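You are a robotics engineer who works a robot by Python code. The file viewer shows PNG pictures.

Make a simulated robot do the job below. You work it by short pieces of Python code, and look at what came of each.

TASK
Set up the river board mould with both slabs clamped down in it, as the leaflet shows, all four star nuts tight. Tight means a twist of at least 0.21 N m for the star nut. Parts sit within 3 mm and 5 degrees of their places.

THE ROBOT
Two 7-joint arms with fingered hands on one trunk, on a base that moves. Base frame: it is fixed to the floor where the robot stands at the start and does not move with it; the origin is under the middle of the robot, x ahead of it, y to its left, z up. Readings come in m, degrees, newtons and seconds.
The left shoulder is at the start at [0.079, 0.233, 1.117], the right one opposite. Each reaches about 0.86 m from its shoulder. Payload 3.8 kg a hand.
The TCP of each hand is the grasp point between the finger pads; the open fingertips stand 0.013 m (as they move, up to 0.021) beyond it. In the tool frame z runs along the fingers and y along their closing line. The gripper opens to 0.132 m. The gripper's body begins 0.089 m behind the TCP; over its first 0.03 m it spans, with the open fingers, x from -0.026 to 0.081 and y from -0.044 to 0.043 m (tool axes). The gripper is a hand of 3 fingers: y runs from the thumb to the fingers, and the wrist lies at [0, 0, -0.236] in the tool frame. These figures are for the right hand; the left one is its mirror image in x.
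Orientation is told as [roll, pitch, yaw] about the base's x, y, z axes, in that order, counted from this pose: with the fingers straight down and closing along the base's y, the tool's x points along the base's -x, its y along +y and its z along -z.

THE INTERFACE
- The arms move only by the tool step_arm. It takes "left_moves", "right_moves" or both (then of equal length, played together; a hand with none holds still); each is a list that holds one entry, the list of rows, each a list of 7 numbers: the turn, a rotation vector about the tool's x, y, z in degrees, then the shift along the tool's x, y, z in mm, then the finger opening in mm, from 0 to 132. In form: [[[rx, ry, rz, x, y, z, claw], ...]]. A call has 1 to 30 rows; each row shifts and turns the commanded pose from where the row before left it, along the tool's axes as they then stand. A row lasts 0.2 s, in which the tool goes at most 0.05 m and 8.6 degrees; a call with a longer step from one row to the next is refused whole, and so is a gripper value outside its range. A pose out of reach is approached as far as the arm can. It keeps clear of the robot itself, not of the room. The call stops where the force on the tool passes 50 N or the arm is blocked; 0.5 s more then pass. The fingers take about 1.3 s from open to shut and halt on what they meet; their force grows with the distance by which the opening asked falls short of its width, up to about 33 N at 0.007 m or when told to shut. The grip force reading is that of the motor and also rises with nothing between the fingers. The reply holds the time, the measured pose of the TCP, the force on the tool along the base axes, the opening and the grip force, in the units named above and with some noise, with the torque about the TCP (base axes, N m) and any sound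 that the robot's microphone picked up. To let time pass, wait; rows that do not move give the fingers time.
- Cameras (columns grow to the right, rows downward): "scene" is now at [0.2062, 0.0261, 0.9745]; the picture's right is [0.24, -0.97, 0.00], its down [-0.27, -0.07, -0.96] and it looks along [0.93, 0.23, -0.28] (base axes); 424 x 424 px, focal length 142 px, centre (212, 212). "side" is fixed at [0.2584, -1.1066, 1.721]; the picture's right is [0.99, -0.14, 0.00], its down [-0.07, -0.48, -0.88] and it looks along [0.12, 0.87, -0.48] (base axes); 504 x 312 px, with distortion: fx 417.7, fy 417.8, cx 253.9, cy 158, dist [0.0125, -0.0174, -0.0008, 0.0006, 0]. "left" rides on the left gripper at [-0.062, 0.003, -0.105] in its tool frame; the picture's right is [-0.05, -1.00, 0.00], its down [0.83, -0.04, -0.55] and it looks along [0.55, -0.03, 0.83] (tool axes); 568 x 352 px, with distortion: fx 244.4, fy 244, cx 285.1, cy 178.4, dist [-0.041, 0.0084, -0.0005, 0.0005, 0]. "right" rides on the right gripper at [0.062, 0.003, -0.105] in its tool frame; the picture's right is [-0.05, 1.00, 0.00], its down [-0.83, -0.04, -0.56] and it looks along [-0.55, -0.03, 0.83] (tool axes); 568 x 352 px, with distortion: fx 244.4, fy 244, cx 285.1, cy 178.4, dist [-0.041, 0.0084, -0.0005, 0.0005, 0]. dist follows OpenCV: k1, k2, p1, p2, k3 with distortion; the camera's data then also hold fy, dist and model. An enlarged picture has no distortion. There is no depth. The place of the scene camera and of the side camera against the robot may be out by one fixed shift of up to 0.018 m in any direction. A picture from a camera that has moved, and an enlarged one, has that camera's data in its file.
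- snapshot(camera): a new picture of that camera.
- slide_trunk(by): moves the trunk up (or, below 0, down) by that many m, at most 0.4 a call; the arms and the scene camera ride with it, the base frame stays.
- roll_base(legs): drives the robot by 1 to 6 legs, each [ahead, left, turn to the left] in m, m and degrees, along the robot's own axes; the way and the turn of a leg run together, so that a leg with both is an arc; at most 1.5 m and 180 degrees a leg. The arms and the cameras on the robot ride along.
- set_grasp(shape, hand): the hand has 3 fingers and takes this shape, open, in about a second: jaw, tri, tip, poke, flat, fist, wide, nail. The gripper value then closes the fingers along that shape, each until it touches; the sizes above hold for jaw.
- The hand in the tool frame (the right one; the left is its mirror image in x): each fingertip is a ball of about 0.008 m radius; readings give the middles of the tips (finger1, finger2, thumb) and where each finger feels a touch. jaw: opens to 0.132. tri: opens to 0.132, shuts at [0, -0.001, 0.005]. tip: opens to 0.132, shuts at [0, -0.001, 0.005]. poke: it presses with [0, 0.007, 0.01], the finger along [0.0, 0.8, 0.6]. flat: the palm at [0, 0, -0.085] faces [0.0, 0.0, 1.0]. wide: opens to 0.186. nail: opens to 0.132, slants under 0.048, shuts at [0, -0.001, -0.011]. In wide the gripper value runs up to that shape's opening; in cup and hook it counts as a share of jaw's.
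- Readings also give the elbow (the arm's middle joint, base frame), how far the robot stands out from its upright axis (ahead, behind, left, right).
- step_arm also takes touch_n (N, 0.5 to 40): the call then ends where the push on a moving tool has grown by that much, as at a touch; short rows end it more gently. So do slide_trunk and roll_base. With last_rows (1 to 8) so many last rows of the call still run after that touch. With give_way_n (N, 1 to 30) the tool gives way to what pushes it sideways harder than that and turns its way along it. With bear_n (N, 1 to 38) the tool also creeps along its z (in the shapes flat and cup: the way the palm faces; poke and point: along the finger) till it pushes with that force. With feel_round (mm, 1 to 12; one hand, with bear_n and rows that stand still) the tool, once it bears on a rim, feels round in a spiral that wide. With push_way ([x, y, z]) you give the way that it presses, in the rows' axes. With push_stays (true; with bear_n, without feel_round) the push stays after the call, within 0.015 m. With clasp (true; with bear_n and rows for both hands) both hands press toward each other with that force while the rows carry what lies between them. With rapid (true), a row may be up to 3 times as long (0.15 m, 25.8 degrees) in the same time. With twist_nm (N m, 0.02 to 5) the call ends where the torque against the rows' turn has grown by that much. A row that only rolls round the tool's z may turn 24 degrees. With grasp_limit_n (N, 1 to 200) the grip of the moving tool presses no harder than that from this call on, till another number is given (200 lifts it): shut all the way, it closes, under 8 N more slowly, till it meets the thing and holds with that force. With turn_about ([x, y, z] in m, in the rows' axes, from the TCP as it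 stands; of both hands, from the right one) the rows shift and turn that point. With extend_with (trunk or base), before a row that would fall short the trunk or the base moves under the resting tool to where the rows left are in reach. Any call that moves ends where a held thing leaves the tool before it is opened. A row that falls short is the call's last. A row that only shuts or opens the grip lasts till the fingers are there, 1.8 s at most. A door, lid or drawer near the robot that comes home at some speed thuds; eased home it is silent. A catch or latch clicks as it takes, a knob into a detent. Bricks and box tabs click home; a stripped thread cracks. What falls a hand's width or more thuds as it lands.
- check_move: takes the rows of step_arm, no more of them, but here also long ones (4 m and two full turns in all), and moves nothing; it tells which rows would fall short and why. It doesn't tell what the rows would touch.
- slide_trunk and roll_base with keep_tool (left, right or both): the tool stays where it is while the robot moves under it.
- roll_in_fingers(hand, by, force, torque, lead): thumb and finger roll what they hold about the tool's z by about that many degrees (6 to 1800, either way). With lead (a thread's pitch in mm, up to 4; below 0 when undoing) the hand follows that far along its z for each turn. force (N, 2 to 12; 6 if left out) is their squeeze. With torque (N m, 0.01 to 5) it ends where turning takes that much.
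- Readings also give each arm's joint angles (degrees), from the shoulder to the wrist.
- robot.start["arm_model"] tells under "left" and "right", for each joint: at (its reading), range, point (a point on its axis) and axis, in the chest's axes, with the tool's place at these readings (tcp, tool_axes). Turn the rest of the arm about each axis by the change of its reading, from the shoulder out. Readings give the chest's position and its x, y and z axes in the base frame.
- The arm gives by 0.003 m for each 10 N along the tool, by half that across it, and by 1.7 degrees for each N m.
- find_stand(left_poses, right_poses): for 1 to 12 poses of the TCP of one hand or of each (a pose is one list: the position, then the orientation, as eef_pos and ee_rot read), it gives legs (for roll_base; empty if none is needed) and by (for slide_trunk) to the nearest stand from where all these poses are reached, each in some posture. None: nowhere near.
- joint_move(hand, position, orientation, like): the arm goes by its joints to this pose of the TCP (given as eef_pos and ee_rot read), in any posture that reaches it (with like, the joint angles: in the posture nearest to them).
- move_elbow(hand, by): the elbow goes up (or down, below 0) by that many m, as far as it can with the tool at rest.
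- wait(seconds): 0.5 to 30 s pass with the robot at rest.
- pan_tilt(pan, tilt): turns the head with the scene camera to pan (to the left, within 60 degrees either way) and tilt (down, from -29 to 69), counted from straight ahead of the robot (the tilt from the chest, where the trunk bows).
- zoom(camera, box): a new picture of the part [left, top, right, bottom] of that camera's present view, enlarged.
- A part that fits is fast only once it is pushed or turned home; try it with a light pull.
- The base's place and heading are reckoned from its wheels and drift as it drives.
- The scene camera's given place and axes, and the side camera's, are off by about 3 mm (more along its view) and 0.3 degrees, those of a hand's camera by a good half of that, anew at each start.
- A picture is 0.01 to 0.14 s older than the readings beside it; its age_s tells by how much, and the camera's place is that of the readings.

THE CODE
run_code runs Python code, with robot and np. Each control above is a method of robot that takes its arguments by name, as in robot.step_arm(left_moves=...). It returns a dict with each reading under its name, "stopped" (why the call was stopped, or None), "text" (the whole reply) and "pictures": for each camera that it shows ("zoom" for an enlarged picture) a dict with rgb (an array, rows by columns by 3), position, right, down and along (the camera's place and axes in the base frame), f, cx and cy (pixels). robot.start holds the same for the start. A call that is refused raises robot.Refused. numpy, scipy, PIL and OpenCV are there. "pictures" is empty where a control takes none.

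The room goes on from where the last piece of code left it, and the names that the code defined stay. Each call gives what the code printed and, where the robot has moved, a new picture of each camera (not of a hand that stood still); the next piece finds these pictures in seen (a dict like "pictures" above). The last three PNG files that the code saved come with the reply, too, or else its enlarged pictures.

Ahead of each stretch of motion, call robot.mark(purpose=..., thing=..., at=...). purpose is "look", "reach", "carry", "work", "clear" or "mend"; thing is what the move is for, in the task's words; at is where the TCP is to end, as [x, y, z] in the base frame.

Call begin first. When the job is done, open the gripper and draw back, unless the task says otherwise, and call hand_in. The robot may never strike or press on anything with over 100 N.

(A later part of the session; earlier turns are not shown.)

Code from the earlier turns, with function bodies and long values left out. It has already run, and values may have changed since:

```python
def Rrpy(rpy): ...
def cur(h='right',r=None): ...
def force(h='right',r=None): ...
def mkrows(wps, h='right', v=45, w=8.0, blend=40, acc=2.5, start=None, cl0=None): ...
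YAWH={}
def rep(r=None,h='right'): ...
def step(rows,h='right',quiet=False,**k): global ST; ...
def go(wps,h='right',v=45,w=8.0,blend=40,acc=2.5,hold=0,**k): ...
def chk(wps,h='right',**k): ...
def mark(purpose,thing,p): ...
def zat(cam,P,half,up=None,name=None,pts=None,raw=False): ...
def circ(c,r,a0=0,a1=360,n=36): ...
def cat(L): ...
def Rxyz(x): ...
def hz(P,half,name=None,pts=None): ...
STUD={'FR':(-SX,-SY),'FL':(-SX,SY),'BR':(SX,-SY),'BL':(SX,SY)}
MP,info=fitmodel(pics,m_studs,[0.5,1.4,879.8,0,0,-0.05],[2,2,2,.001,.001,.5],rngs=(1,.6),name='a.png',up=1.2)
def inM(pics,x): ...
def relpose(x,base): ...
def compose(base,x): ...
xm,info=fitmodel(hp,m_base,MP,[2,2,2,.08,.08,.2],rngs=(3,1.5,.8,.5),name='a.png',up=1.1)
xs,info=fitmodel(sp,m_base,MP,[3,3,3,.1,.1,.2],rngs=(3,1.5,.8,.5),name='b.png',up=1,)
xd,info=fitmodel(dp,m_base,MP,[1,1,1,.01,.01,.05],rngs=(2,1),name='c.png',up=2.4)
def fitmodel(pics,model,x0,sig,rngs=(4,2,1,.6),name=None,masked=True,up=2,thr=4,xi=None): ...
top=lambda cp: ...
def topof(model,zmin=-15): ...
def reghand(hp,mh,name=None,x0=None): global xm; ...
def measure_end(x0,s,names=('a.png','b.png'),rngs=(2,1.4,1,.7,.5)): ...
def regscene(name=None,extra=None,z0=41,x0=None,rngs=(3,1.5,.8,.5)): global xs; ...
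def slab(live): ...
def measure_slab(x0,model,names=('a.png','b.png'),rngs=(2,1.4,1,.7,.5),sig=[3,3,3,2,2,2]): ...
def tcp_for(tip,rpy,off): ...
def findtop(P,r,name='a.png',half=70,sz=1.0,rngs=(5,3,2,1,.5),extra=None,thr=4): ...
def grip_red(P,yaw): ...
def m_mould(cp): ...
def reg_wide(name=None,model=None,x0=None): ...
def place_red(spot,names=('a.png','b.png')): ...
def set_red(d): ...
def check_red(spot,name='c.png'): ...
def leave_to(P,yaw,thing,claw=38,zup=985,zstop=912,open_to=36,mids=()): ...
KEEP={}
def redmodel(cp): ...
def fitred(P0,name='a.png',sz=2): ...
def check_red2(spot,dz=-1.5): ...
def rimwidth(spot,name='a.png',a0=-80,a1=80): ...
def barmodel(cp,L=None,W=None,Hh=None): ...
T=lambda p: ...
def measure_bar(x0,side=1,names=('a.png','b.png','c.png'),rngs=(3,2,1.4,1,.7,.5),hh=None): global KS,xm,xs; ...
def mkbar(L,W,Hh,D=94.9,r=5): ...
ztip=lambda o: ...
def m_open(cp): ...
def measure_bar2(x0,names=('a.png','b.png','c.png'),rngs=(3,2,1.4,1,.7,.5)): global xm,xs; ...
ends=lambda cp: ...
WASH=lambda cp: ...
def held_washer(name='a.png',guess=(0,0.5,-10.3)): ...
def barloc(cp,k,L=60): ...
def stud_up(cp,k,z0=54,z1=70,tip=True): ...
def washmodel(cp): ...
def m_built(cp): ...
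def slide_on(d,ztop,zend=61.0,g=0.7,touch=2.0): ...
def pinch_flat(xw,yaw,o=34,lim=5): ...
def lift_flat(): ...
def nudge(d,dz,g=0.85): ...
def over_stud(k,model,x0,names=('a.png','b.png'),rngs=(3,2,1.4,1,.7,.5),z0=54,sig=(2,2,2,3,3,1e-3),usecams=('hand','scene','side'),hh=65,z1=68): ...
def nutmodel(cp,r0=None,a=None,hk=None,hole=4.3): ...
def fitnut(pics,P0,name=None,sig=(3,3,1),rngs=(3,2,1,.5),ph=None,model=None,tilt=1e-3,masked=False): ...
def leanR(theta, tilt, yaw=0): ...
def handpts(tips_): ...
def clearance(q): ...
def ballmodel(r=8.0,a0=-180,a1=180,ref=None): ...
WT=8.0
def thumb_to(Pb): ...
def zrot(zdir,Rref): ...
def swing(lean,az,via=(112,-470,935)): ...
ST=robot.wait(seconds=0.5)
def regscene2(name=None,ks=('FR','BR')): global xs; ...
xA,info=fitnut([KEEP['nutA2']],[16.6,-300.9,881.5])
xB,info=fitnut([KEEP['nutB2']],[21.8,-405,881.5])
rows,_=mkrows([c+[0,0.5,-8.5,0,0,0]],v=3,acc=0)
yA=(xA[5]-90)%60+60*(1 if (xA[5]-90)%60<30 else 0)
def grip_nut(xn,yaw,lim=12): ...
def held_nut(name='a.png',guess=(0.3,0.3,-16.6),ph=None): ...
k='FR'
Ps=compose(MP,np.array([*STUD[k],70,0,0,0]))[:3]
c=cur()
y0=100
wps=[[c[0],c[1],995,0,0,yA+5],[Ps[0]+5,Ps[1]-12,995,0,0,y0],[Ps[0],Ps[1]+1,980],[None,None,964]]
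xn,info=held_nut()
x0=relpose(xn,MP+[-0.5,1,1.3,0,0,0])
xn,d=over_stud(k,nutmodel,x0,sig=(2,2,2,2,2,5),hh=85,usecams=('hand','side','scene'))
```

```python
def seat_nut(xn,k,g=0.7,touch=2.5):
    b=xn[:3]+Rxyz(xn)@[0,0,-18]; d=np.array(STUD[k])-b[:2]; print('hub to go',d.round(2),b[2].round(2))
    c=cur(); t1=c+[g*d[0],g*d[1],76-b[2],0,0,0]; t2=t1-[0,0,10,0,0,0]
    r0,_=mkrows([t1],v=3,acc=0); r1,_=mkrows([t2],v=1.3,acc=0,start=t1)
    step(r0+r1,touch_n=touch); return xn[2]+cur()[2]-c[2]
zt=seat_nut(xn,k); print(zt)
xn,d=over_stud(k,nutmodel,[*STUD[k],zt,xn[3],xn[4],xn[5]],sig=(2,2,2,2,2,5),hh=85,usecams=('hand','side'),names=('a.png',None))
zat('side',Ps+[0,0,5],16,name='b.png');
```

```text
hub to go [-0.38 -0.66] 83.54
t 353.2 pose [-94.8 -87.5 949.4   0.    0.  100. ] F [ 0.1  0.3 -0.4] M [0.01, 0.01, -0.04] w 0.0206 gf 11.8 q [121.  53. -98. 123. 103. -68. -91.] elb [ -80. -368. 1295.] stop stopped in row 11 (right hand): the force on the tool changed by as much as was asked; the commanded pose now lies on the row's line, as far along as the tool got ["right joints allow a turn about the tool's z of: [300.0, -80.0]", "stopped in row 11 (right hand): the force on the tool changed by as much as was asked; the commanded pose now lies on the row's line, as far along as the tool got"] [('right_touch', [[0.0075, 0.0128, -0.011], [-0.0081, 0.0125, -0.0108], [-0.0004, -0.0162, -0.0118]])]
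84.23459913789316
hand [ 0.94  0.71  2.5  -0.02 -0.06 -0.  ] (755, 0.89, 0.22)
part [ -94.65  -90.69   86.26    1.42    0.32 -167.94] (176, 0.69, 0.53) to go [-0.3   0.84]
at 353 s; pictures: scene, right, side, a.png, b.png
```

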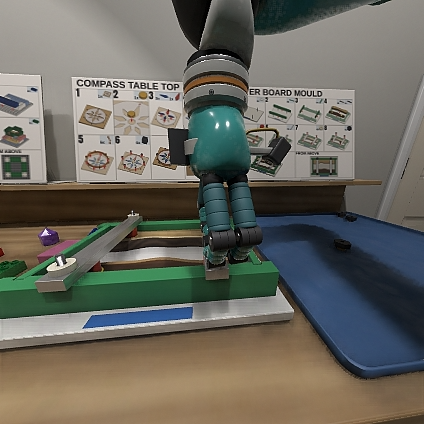

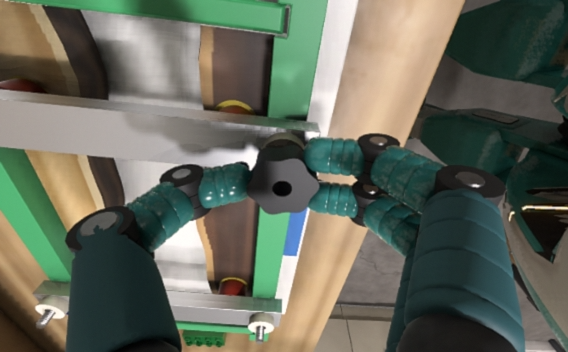

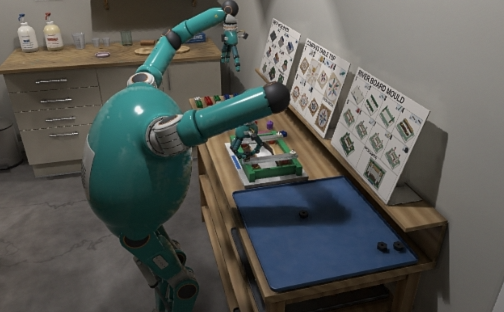

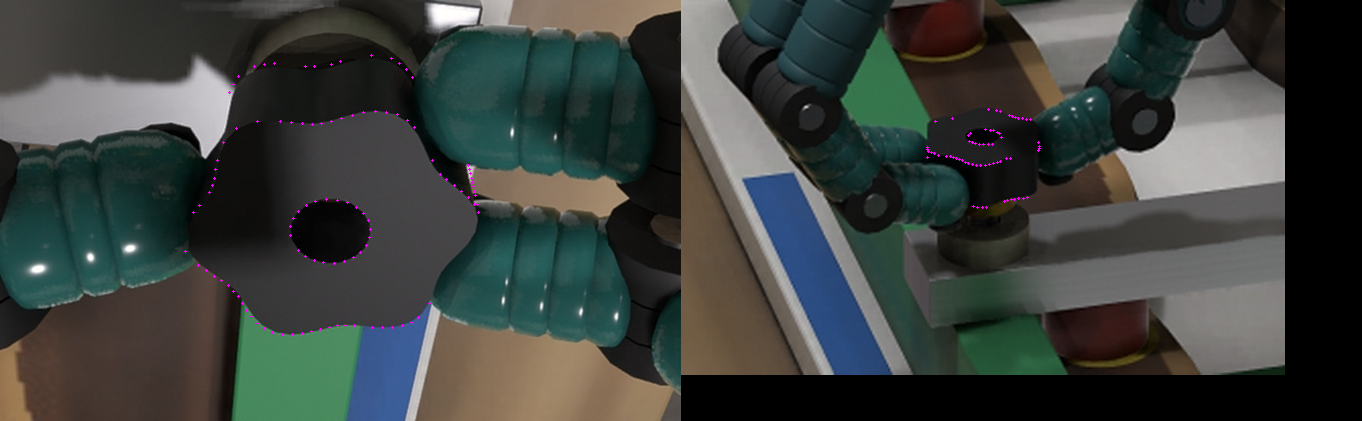

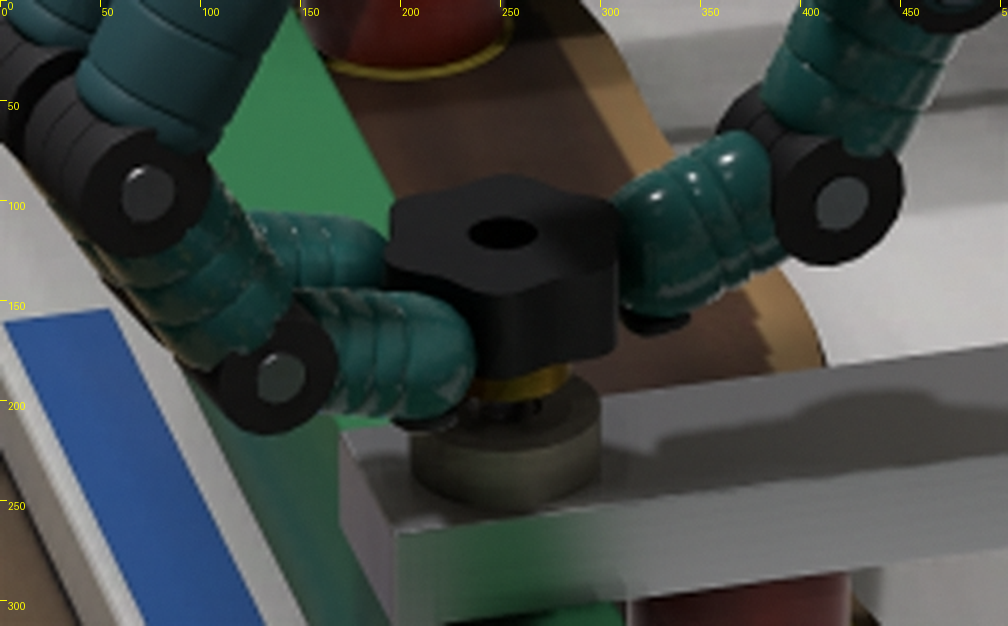

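```python
mark("work","star nut",[Ps[0],Ps[1],941])
step([[0,0,20,0,0,0,0]]*5,bear_n=3,twist_nm=0.12,turn_about=[0.0003,-0.0013,0]); YAWH['right']=0
c=cur(); xn,d=over_stud(k,nutmodel,[*STUD[k],86,0,0,xn[5]-100+c[5]],sig=(2,2,2,2,2,5),hh=85,names=('a.png',None))
zat('scene',Ps+[0,0,0],30,name='b.png');
```

```text
t 354.7 pose [-93.  -86.1 948.2   0.    0.   -0.5] F [-4.1  1.1  2.1] M [0.04, -0.05, -0.01] w 0.0206 gf 12.3 q [ 124.   52. -102.  122.  104.  -65.    8.] elb [ -81. -359. 1303.] stop None ["right joints allow a turn about the tool's z of: [200.0, -180.0]"] [('right_touch', [[0.0099, 0.0124, -0.0106], [-0.0078, 0.0115, -0.0109], [-0.0013, -0.016, -0.0116]])]
hand [ 0.61  0.35  2.13  0.05 -0.04 -0.18] (760, 0.92, 0.34)
part [ -94.71  -89.64   84.82    0.31   -0.08 -264.15] (282, 0.94, 0.22) to go [-0.24 -0.21]
at 355 s; pictures: scene, right, side, a.png, b.png
```

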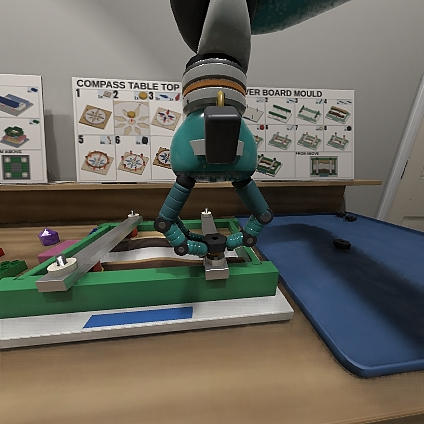

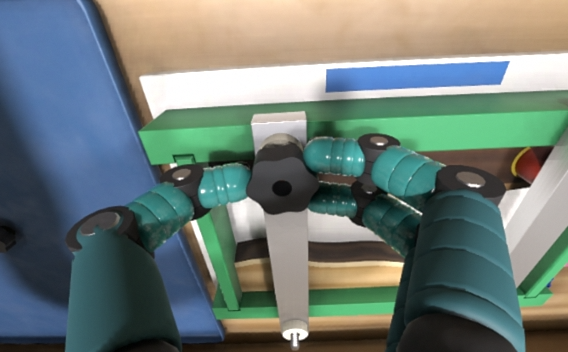

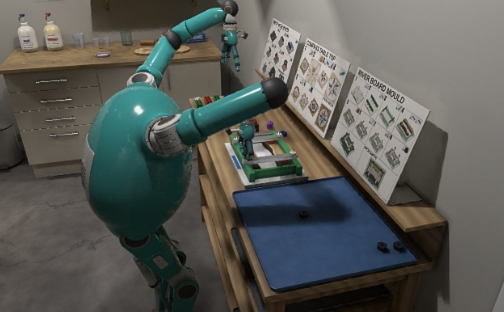

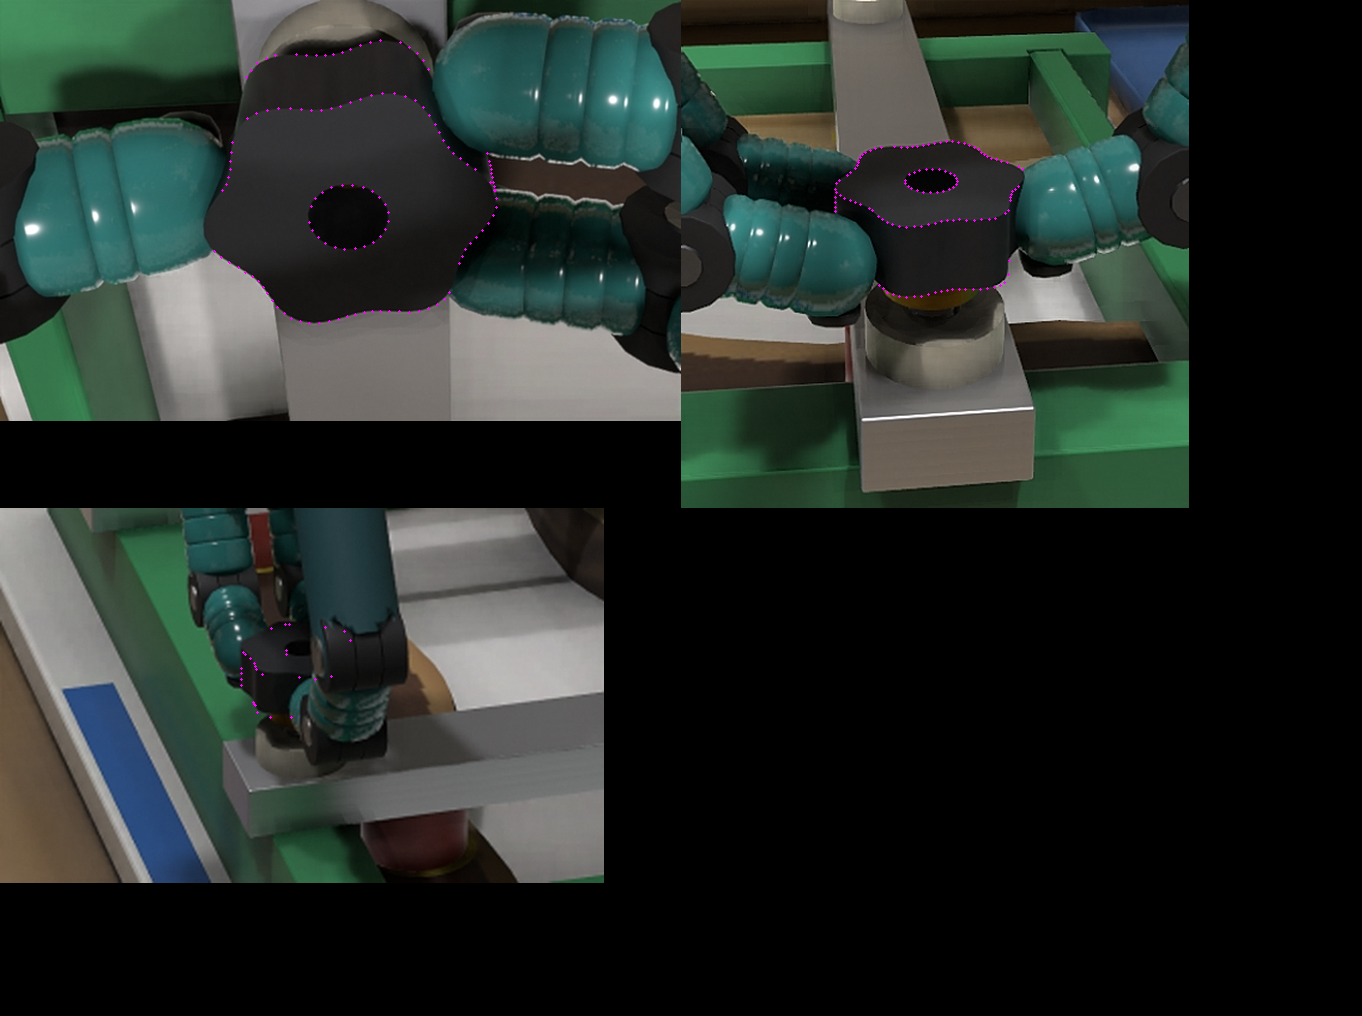

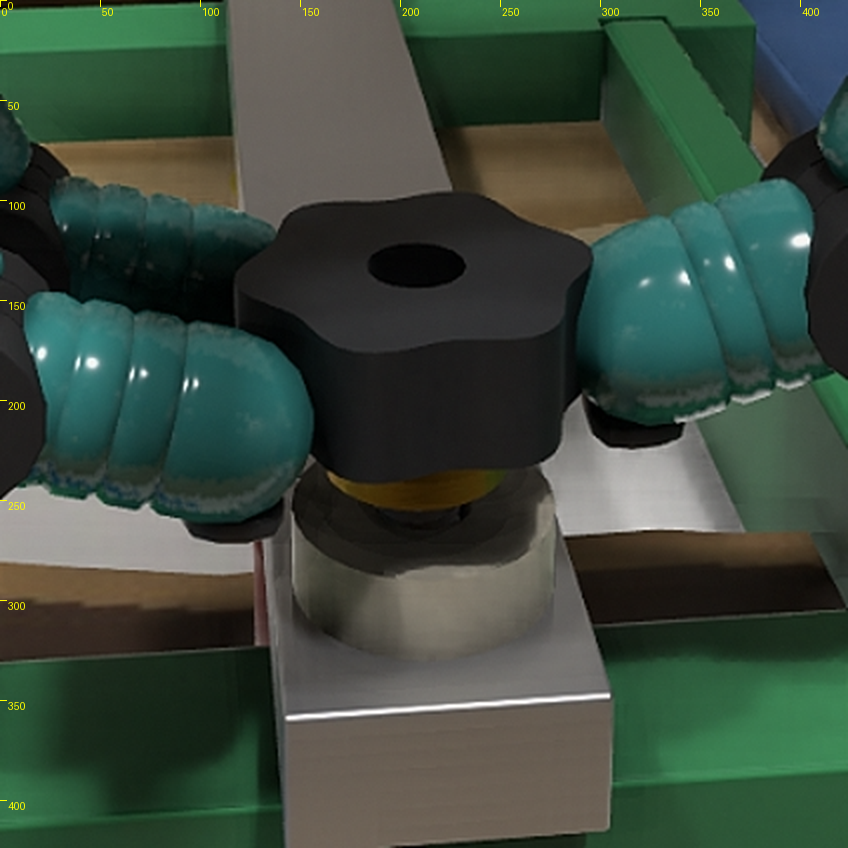

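```python
step([[0,0,0,0.8,0.2,0,0]],quiet=False)
t0=ST['clock']
ST=robot.roll_in_fingers(hand='right',by=360,force=6,torque=0.15,lead=1.25); print(ST['text'][:2500]); rep(); print(ST['clock']-t0)
c=cur(); xn,d=over_stud(k,nutmodel,[*STUD[k],83.8,0,0,xn[5]],sig=(1,1,2,1,1,30),hh=85,names=('a.png',None),usecams=('scene','hand'))
```

```text
t 355.1 pose [-93.2 -86.1 948.2  -0.   -0.1  -0.4] F [-2.7  0.4  2.7] M [-0.01, -0.05, 0.02] w 0.0206 gf 12.2 q [ 125.   52. -103.  122.  105.  -64.    8.] elb [ -84. -359. 1308.] stop None ["right joints allow a turn about the tool's z of: [200.0, -180.0]"] [('right_touch', [[0.0091, 0.0116, -0.0111], [-0.0085, 0.0123, -0.011], [-0.0004, -0.0166, -0.0119]])]
clock: 384.9
left_eef_pos: [0.401, 0.7447, 1.1961]
left_ee_rot: [0.0, 0.0, 17.6]
left_force: [0.2, -0.1, 0.2]
left_mean force: [0.07, 0.11, -0.17]
left_moment: [-0.02, 0.01, 0.02]
left_grip_width: 0.132
left_finger_force: 0.2
left_shape: jaw
left_fingertips: [[-0.0113, 0.0738, 0.0053], [0.0123, 0.0745, 0.0052], [0.0003, -0.0751, 0.0042]]
left_joint angles: [117.2, 79.5, -67.9, 83.4, -70.8, 115.3, -54.2]
left_elbow: [0.1408, 0.801, 1.2939]
right_eef_pos: [0.4199, 0.3231, 0.9452]
right_ee_rot: [0.2, 0.0, -172.0]
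right_force: [0.6, 0.7, -0.1]
right_mean force: [0.23, -0.17, 0.02]
right_moment: [0.01, 0.01, -0.01]
right_grip_width: 0.0304
right_finger_force: 0.1
right_shape: nail
right_fingertips: [[0.0119, 0.023, -0.0093], [-0.0117, 0.0233, -0.011], [0.0004, -0.0254, -0.0116]]
right_joint angles: [150.2, 38.8, -133.5, 121.5, 127.7, -37.8, 171.8]
right_elbow: [0.3942, 0.1295, 1.4042]
trunk travel left (down, up): [-0.451, 0.03]
robot x, y, heading: [0.053, 0.2856, 17.6]
stands out: [0.557, 0.28, 0.535, 0.323]
chest position: [0.0613, 0.2852, 1.1581]
chest axes: [[0.9226, 0.2904, -0.2541], [-0.3002, 0.9539, 0.0], [0.2424, 0.0763, 0.9672]]
head pan, tilt: [-15.0, 16.3]
fingers rolled: 360.0
strokes: 5
t 384.9 pose [ -95.5  -86.2  945.2    0.2    0.  -179.8] F [ 0.7  0.6 -0.1] M [0.01, 0.01, -0.01] w 0.0304 gf 0.1 q [ 150.   39. -134.  122.  128.  -38.  172.] elb [-147. -274. 1404.] stop None ['fingers rolled: 360.0', 'strokes: 5'] []
29.799999999999955
hand [-1.49  2.45  0.08  0.01  0.01  0.04] (276, 0.87, 0.26)
part [ -94.72  -89.53   83.59    0.12   -0.75 -276.  ] (122, 0.68, 0.52) to go [-0.23 -0.32]
at 385 s; pictures: scene, right, side, a.png
```

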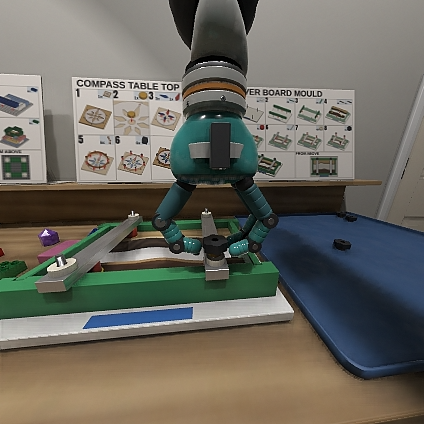

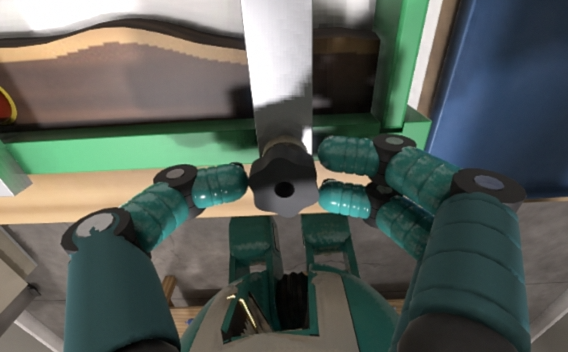

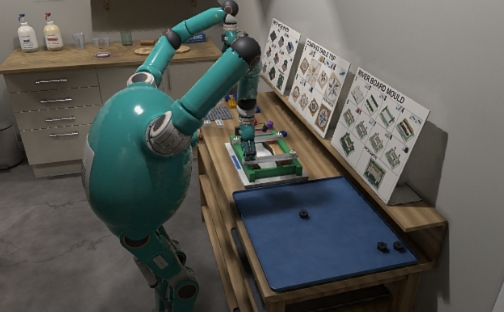

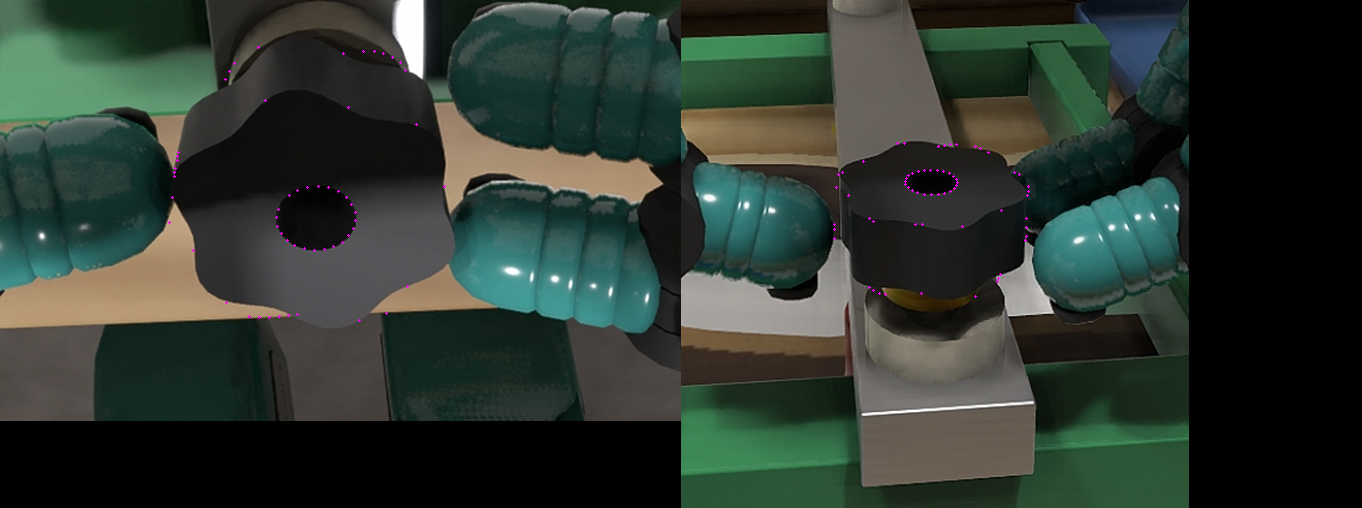

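```python
def nut_state(k,z0,name='a.png',cams=('scene',),ph=None):
    Pw=compose(MP,np.array([*STUD[k],z0-4,0,0,0]))[:3]; pics=[]
    if 'scene' in cams: pics+=inM([zat('scene',Pw,26 if k[0]=='F' else 16)],xs)
    if 'side' in cams: pics+=inM([zat('side',Pw,16)],xd)
    if 'hand' in cams: reg_wide(None,m_built); pics+=inM([hz(Pw,85)],xm)
    x,info=fitnut(pics,[*STUD[k],z0],name=name,sig=(.5,.5,1.5),rngs=(2,1.4,1,.5),masked=True,ph=ph); print(k,'nut',x.round(2),info); return x
xn=nut_state(k,83.6,cams=('scene','hand'))
c=cur(); print(c, Rrpy(c[3:]).T@(compose(xm,xn)[:3]-c[:3]))
ys=(xn[5]-90)%60; ys=ys+60*np.floor((160-ys)/60); print(ys)
n=int(np.ceil((ys-c[5])/24)); rows=[[0,0,-(ys-c[5])/n,0,0,0,39]]*n
print(robot.check_move(right_moves=[rows+[[0,0,300/13,0,0,0,39]]*13])['text'][:300])
```

```text
hand [-1.5   2.44  0.08  0.01  0.01  0.04] (267, 0.87, 0.26)
FR nut [-94.65 -89.54  83.6    0.     0.    66.46] (295, 0.89, 0.44)
[ -95.4888  -86.2011  945.2       0.2       0.     -179.8318] [ -0.013   -0.4646 -18.1161]
156.4623303582622
every row is in reach
right fingertips at the last pose, as now bent (base frame): [[0.446, 0.315, 0.956], [0.429, 0.298, 0.957], [0.404, 0.341, 0.958]]
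at 385 s; pictures: scene, side, a.png
```

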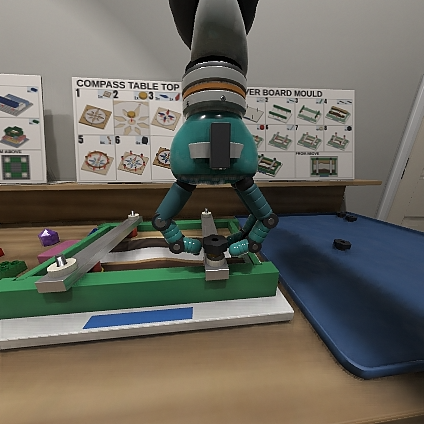

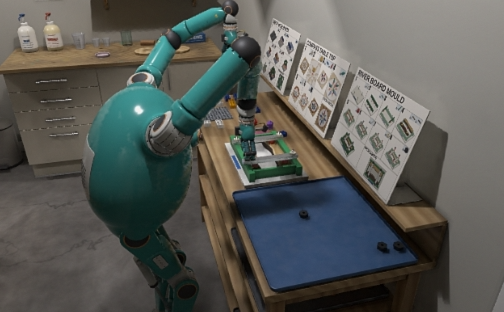

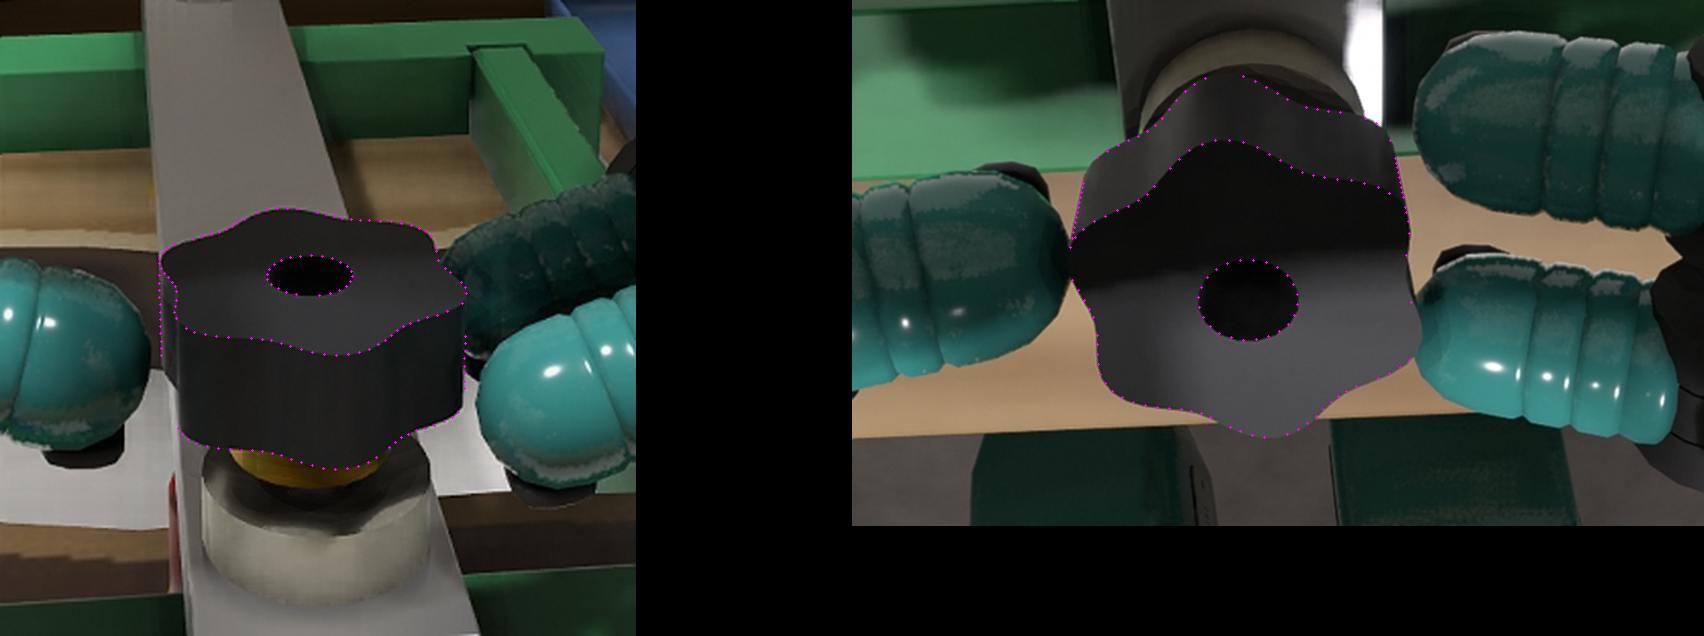

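```python
def spin(a,claw,vmax=24,ease=True):
    s=np.sign(a); a=abs(a); n=int(np.ceil(a/vmax))
    while True:
        w=np.ones(n)
        if ease and n>3: w[0]=w[-1]=0.55
        if a/w.sum()<=vmax: break
        n+=1
    return [[0,0,float(s*a*x/w.sum()),0,0,0,claw] for x in w]
def short():
    print('t',ST['clock'],'pose',cur().round(1),'F',force().round(1),'M',ST['right_moment'],'w',ST['right_grip_width'],'gf',ST['right_finger_force'],'q',np.round(ST['right_joint angles']).astype(int).tolist(),'stop',ST['stopped'],[ST[a] for a in ST if 'sound' in a or 'heard' in a])
def swing_back(a,dz=0.0,dxy=(0,0)):
    sh=Rrpy(cur()[3:]).T@np.array([dxy[0],dxy[1],-dz])
    rows=[[0,0,0,0,0,0,39]]+([[0,0,-4,*[float(v) for v in sh],39]] if dz or any(dxy) else [])
    step(rows+spin(-(a-(4 if len(rows)>1 else 0)),39),quiet=True); short()
def stroke(a,lim=12,tw=0.14,vmax=24):
    step([[0,0,0,0,0,0,0]],quiet=True,grasp_limit_n=lim)
    step(spin(a,0,vmax),quiet=True,twist_nm=tw); short()
swing_back(ys-c[5]); stroke(300)
xn=nut_state(k,82.6,cams=('scene','side'))
```

```text
t 389.0 pose [-95.2 -85.7 945.7  -0.1   0.3 156.4] F [ 0.   0.  -0.2] M [0.04, 0.02, -0.01] w 0.0359 gf 0.1 q [118, 53, -94, 122, 101, -71, -146] stop None []
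t 394.0 pose [ -95.4  -86.5  944.9    0.5    0.  -143.9] F [ 0.4 -2.  -0.6] M [0.02, 0.02, 0.03] w 0.0211 gf 12.0 q [144, 44, -126, 122, 118, -45, 144] stop None []
FR nut [-95.21 -89.62  82.95  -0.     0.    12.16] (160, 0.78, 0.49)
at 394 s; pictures: scene, right, side, a.png
```

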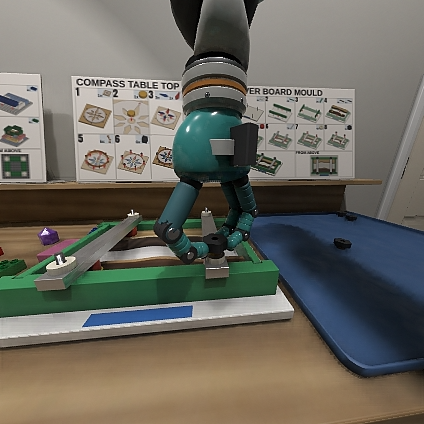

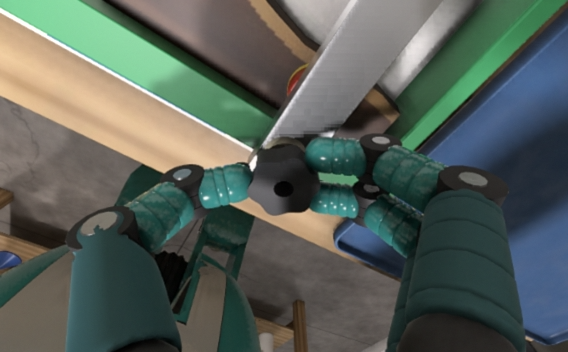

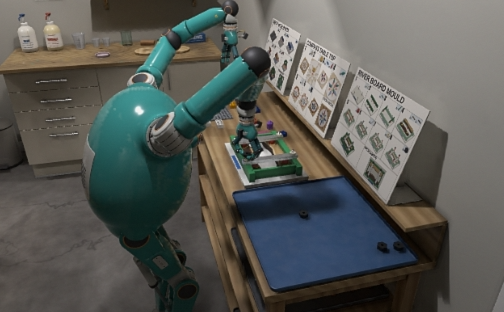

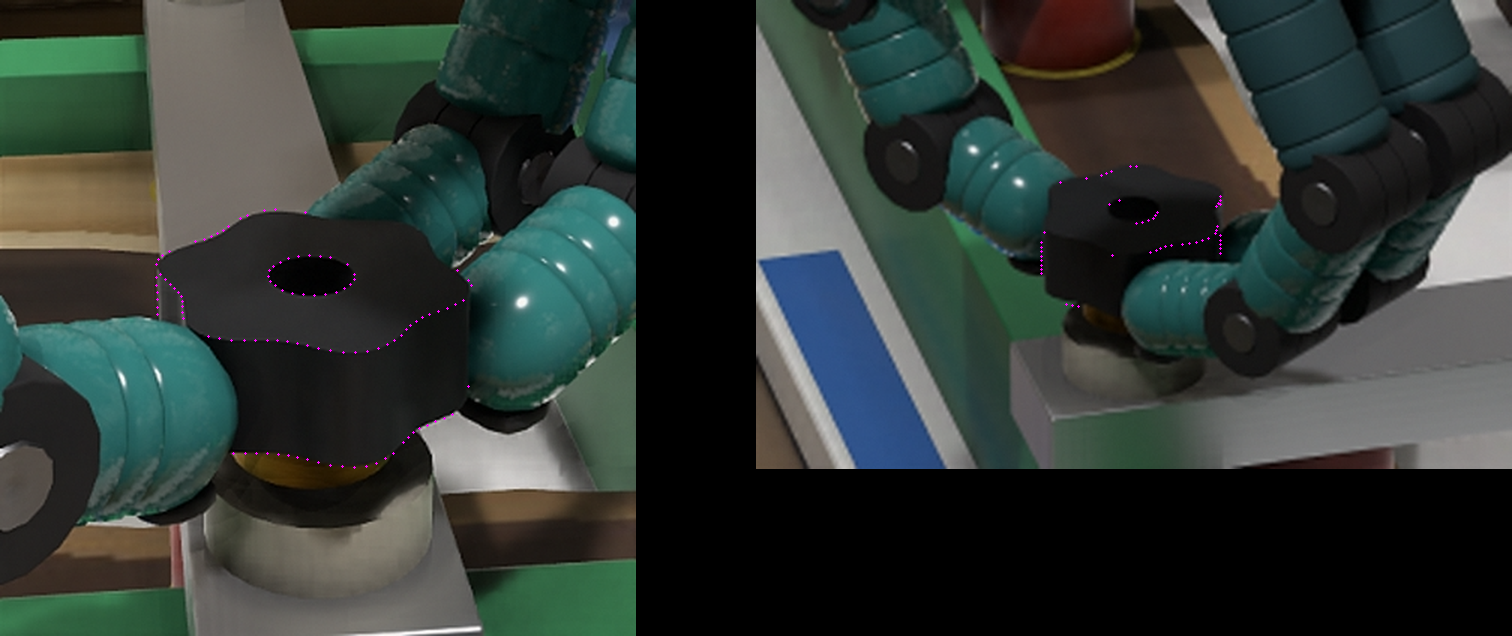

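```python
swing_back(304,dz=0.8); stroke(306)
if not ST['stopped']:
    swing_back(306,dz=1.0); stroke(306)
def gap(k,xn,name='b.png'):
    Pw=compose(MP,np.array([*STUD[k],66,0,0,0]))[:3]; q=inM([zat('scene',Pw,28 if k[0]=='F' else 16)],xs)
    def wm(cp):
        a=np.degrees(np.arctan2(cp[1],cp[0])); return cat([circ([0,0,0],12,a-75,a+75,n=40),circ([0,0,-WT],12,a-75,a+75,n=40)])
    xw,info=fitmodel(q,wm,[*STUD[k],60.8,0,0,0],[.3,.7,1,1e-3,1e-3,1e-3],rngs=(1.5,1,.5),name=name,up=1.5); print('washer',xw[:3].round(2),info); return xw
xn=nut_state(k,80.6,cams=('scene','side')); xw=gap(k,xn); print('gap',xn[2]-18-xw[2])
```

```text
t 398.5 pose [-94.9 -86.5 945.2   0.3   0.2 160.8] F [-0.2 -0.3 -0.1] M [-0.01, -0.01, -0.01] w 0.037 gf 0.1 q [117, 53, -94, 123, 101, -72, -150] stop None []
t 403.5 pose [ -94.5  -86.5  945.1    0.4   -0.2 -145.9] F [-0.4 -2.4  0.2] M [0.05, 0.0, 0.04] w 0.0205 gf 11.0 q [145, 44, -126, 122, 118, -45, 145] stop None []
t 408.3 pose [-93.3 -86.7 943.8   0.1   0.3 160.3] F [0.9 0.1 0.1] M [0.0, 0.01, 0.01] w 0.038 gf 0.0 q [117, 53, -94, 122, 100, -71, -150] stop None []
t 413.4 pose [ -94.1  -86.2  942.7    0.2   -0.3 -145.8] F [-1.1  0.2  0. ] M [0.0, 0.02, 0.03] w 0.0211 gf 11.4 q [143, 44, -125, 122, 118, -46, 146] stop None []
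FR nut [-95.01 -89.64  80.65  -0.     0.    10.49] (143, 0.85, 0.38)
washer [-94.87 -90.29  61.6 ] (60, 0.98, 0.18)
gap 1.0469437532166168
at 413 s; pictures: scene, side, a.png, b.png
```

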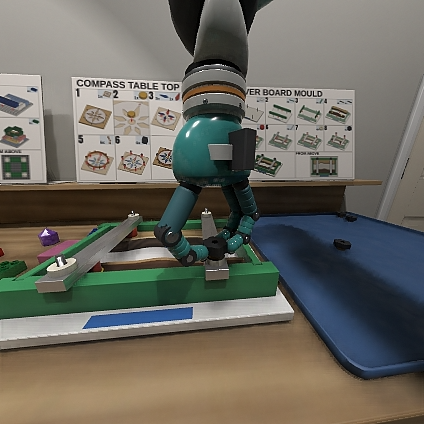

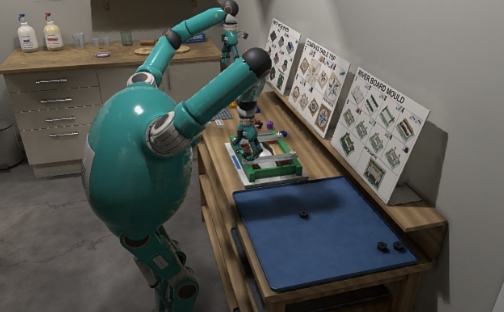

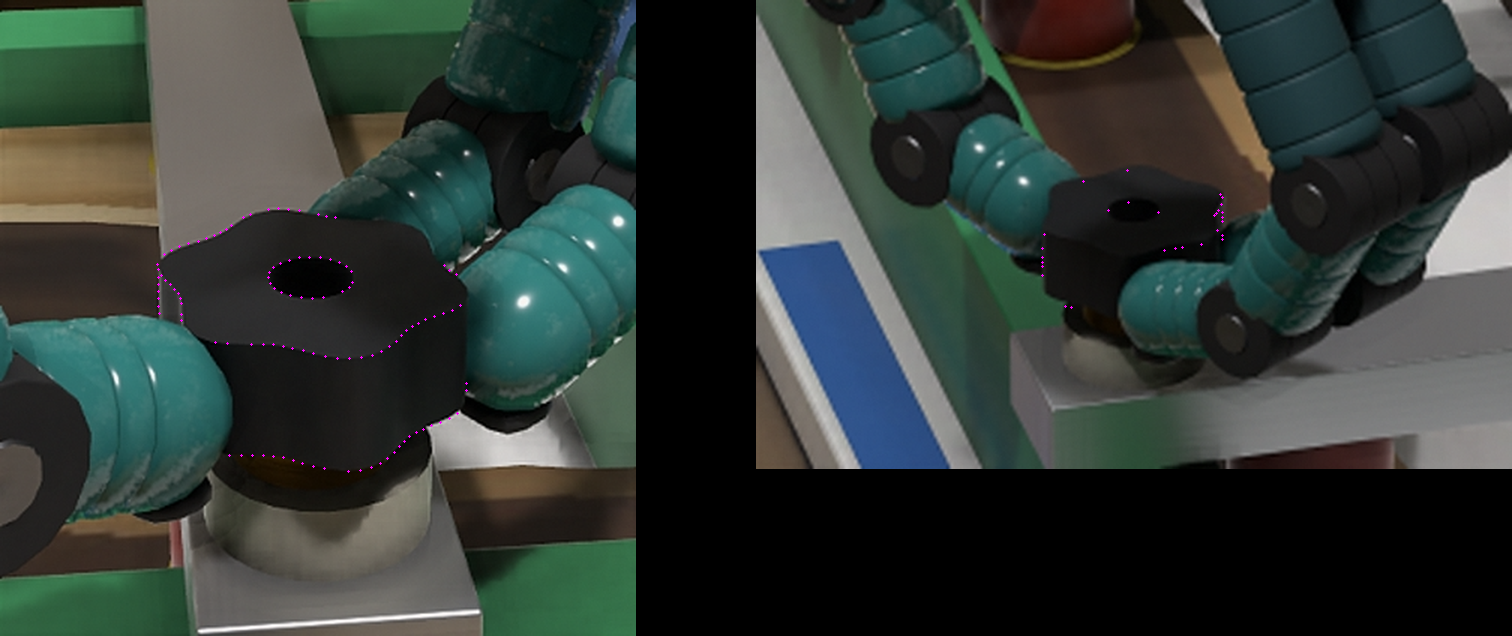

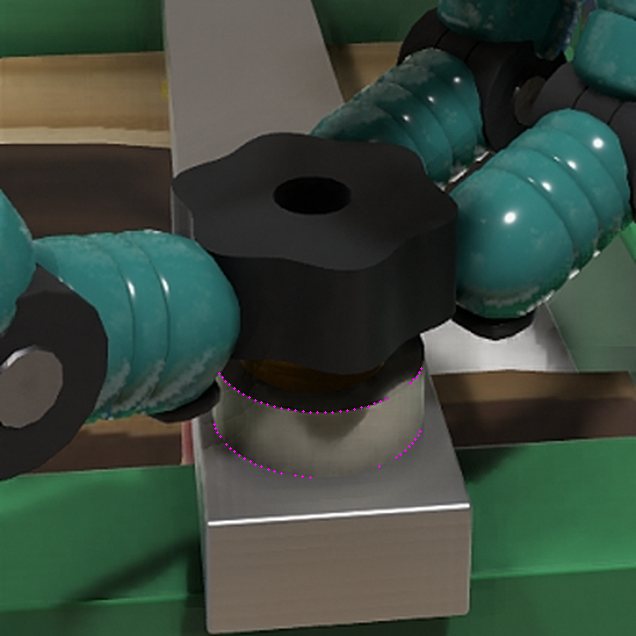

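```python
swing_back(306,dz=0.5)
step([[0,0,0,0,0,0,0]],quiet=True,grasp_limit_n=20)
rows=[[0,0,a,0,0,0,0] for a in [13,24,24,24,24,24,24,20,15]+[11.4]*10]
step(rows,quiet=True,twist_nm=0.14); short()
step([[0,0,0,0,0,0,0]]*3,quiet=True); short(); print(ST['text'][-600:])
```

```text
t 418.0 pose [-92.9 -85.9 943.1   0.4   0.1 160.4] F [-0.1  0.1  0.1] M [0.01, 0.0, 0.01] w 0.038 gf 0.1 q [117, 53, -94, 122, 101, -72, -150] stop None []
t 421.6 pose [-95.2 -85.7 942.5  -0.2  -0.2  13.3] F [-0.1 -1.2  0.4] M [0.01, 0.02, -0.14] w 0.0203 gf 20.2 q [126, 52, -105, 123, 104, -63, -5] stop stopped in row 8 (right hand): the torque grew by the amount asked; the commanded pose is now the measured one []
t 422.2 pose [-95.2 -85.7 942.5  -0.3  -0.3  13.2] F [-0.9  0.3  0.5] M [0.01, -0.01, -0.18] w 0.0203 gf 20.1 q [126, 52, -105, 123, 105, -63, -5] stop None []
3, 0.0164, -0.0109], [0.0005, -0.0215, -0.012]]
right_touch: [[0.0088, 0.0128, -0.011], [-0.009, 0.0121, -0.012], [0.0001, -0.0151, -0.0119]]
right_joint angles: [126.5, 51.7, -104.6, 122.8, 104.6, -62.6, -4.6]
right_elbow: [0.4658, 0.0572, 1.3092]
right joints allow a turn about the tool's z of: [210.0, -170.0]
trunk travel left (down, up): [-0.45, 0.032]
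robot x, y, heading: [0.053, 0.2856, 17.6]
stands out: [0.557, 0.28, 0.535, 0.408]
chest position: [0.0609, 0.285, 1.157]
chest axes: [[0.9211, 0.2899, -0.2599], [-0.3003, 0.9539, 0.0], [0.2479, 0.0781, 0.9656]]
head pan, tilt: [-15.0, 16.3]
at 422 s; pictures: scene, right, side
```

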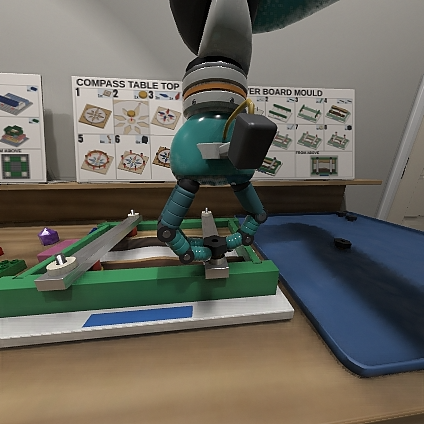

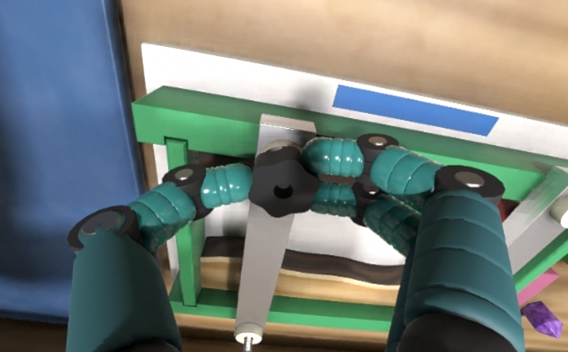

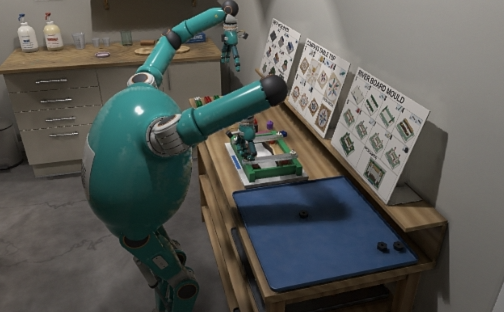

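```python
def nut_hand(ph):
    c=cur(); Rm=Rrpy(c[3:]); P0=c[:3]+Rm@np.array([0,-0.5,-17]); q=hz(P0+[0,0,-3],80)
    x,info=fitmodel([q],nutmodel,[*P0,0,0,ph],[2,2,1.5,.5,.5,15],rngs=(2.5,1.5,1,.5),up=1.5,thr=2); return x,info
xn=nut_state(k,80.0,cams=('scene','hand')); xw=gap(k,xn); print('gap',xn[2]-18-xw[2])
ph=xn[5]
for i in range(6):
    step([[0,0,2,0,0,0,0]]*2,quiet=True,twist_nm=0.25)
    x,info=nut_hand(ph); ph=x[5]; print(cur()[5].round(1),'M',ST['right_moment'],'F',force().round(1),'nut',round(ph,1),info,ST['stopped'])
    if ST['right_moment'][2]>0.27: break
```

```text
hand [-0.59  1.78  1.48  0.05 -0.02  0.1 ] (667, 0.91, 0.34)
FR nut [-94.93 -89.52  80.12  -0.     0.    -3.86] (226, 0.87, 0.39)
washer [-94.86 -90.19  61.41] (53, 0.89, 0.38)
gap 0.7085674419352799
9.5 M [0.0, -0.01, 0.01] F [-0.   0.7 -0.5] nut -4.6 (115, 0.92, 0.24) None
5.5 M [0.0, 0.0, 0.2] F [ 0.1 -0.7  0.9] nut -5.4 (118, 0.89, 0.26) None
1.8 M [0.02, -0.01, 0.31] F [0.5 0.5 0.8] nut -6.2 (124, 0.92, 0.23) None
at 424 s; pictures: scene, right, side, a.png, b.png
```

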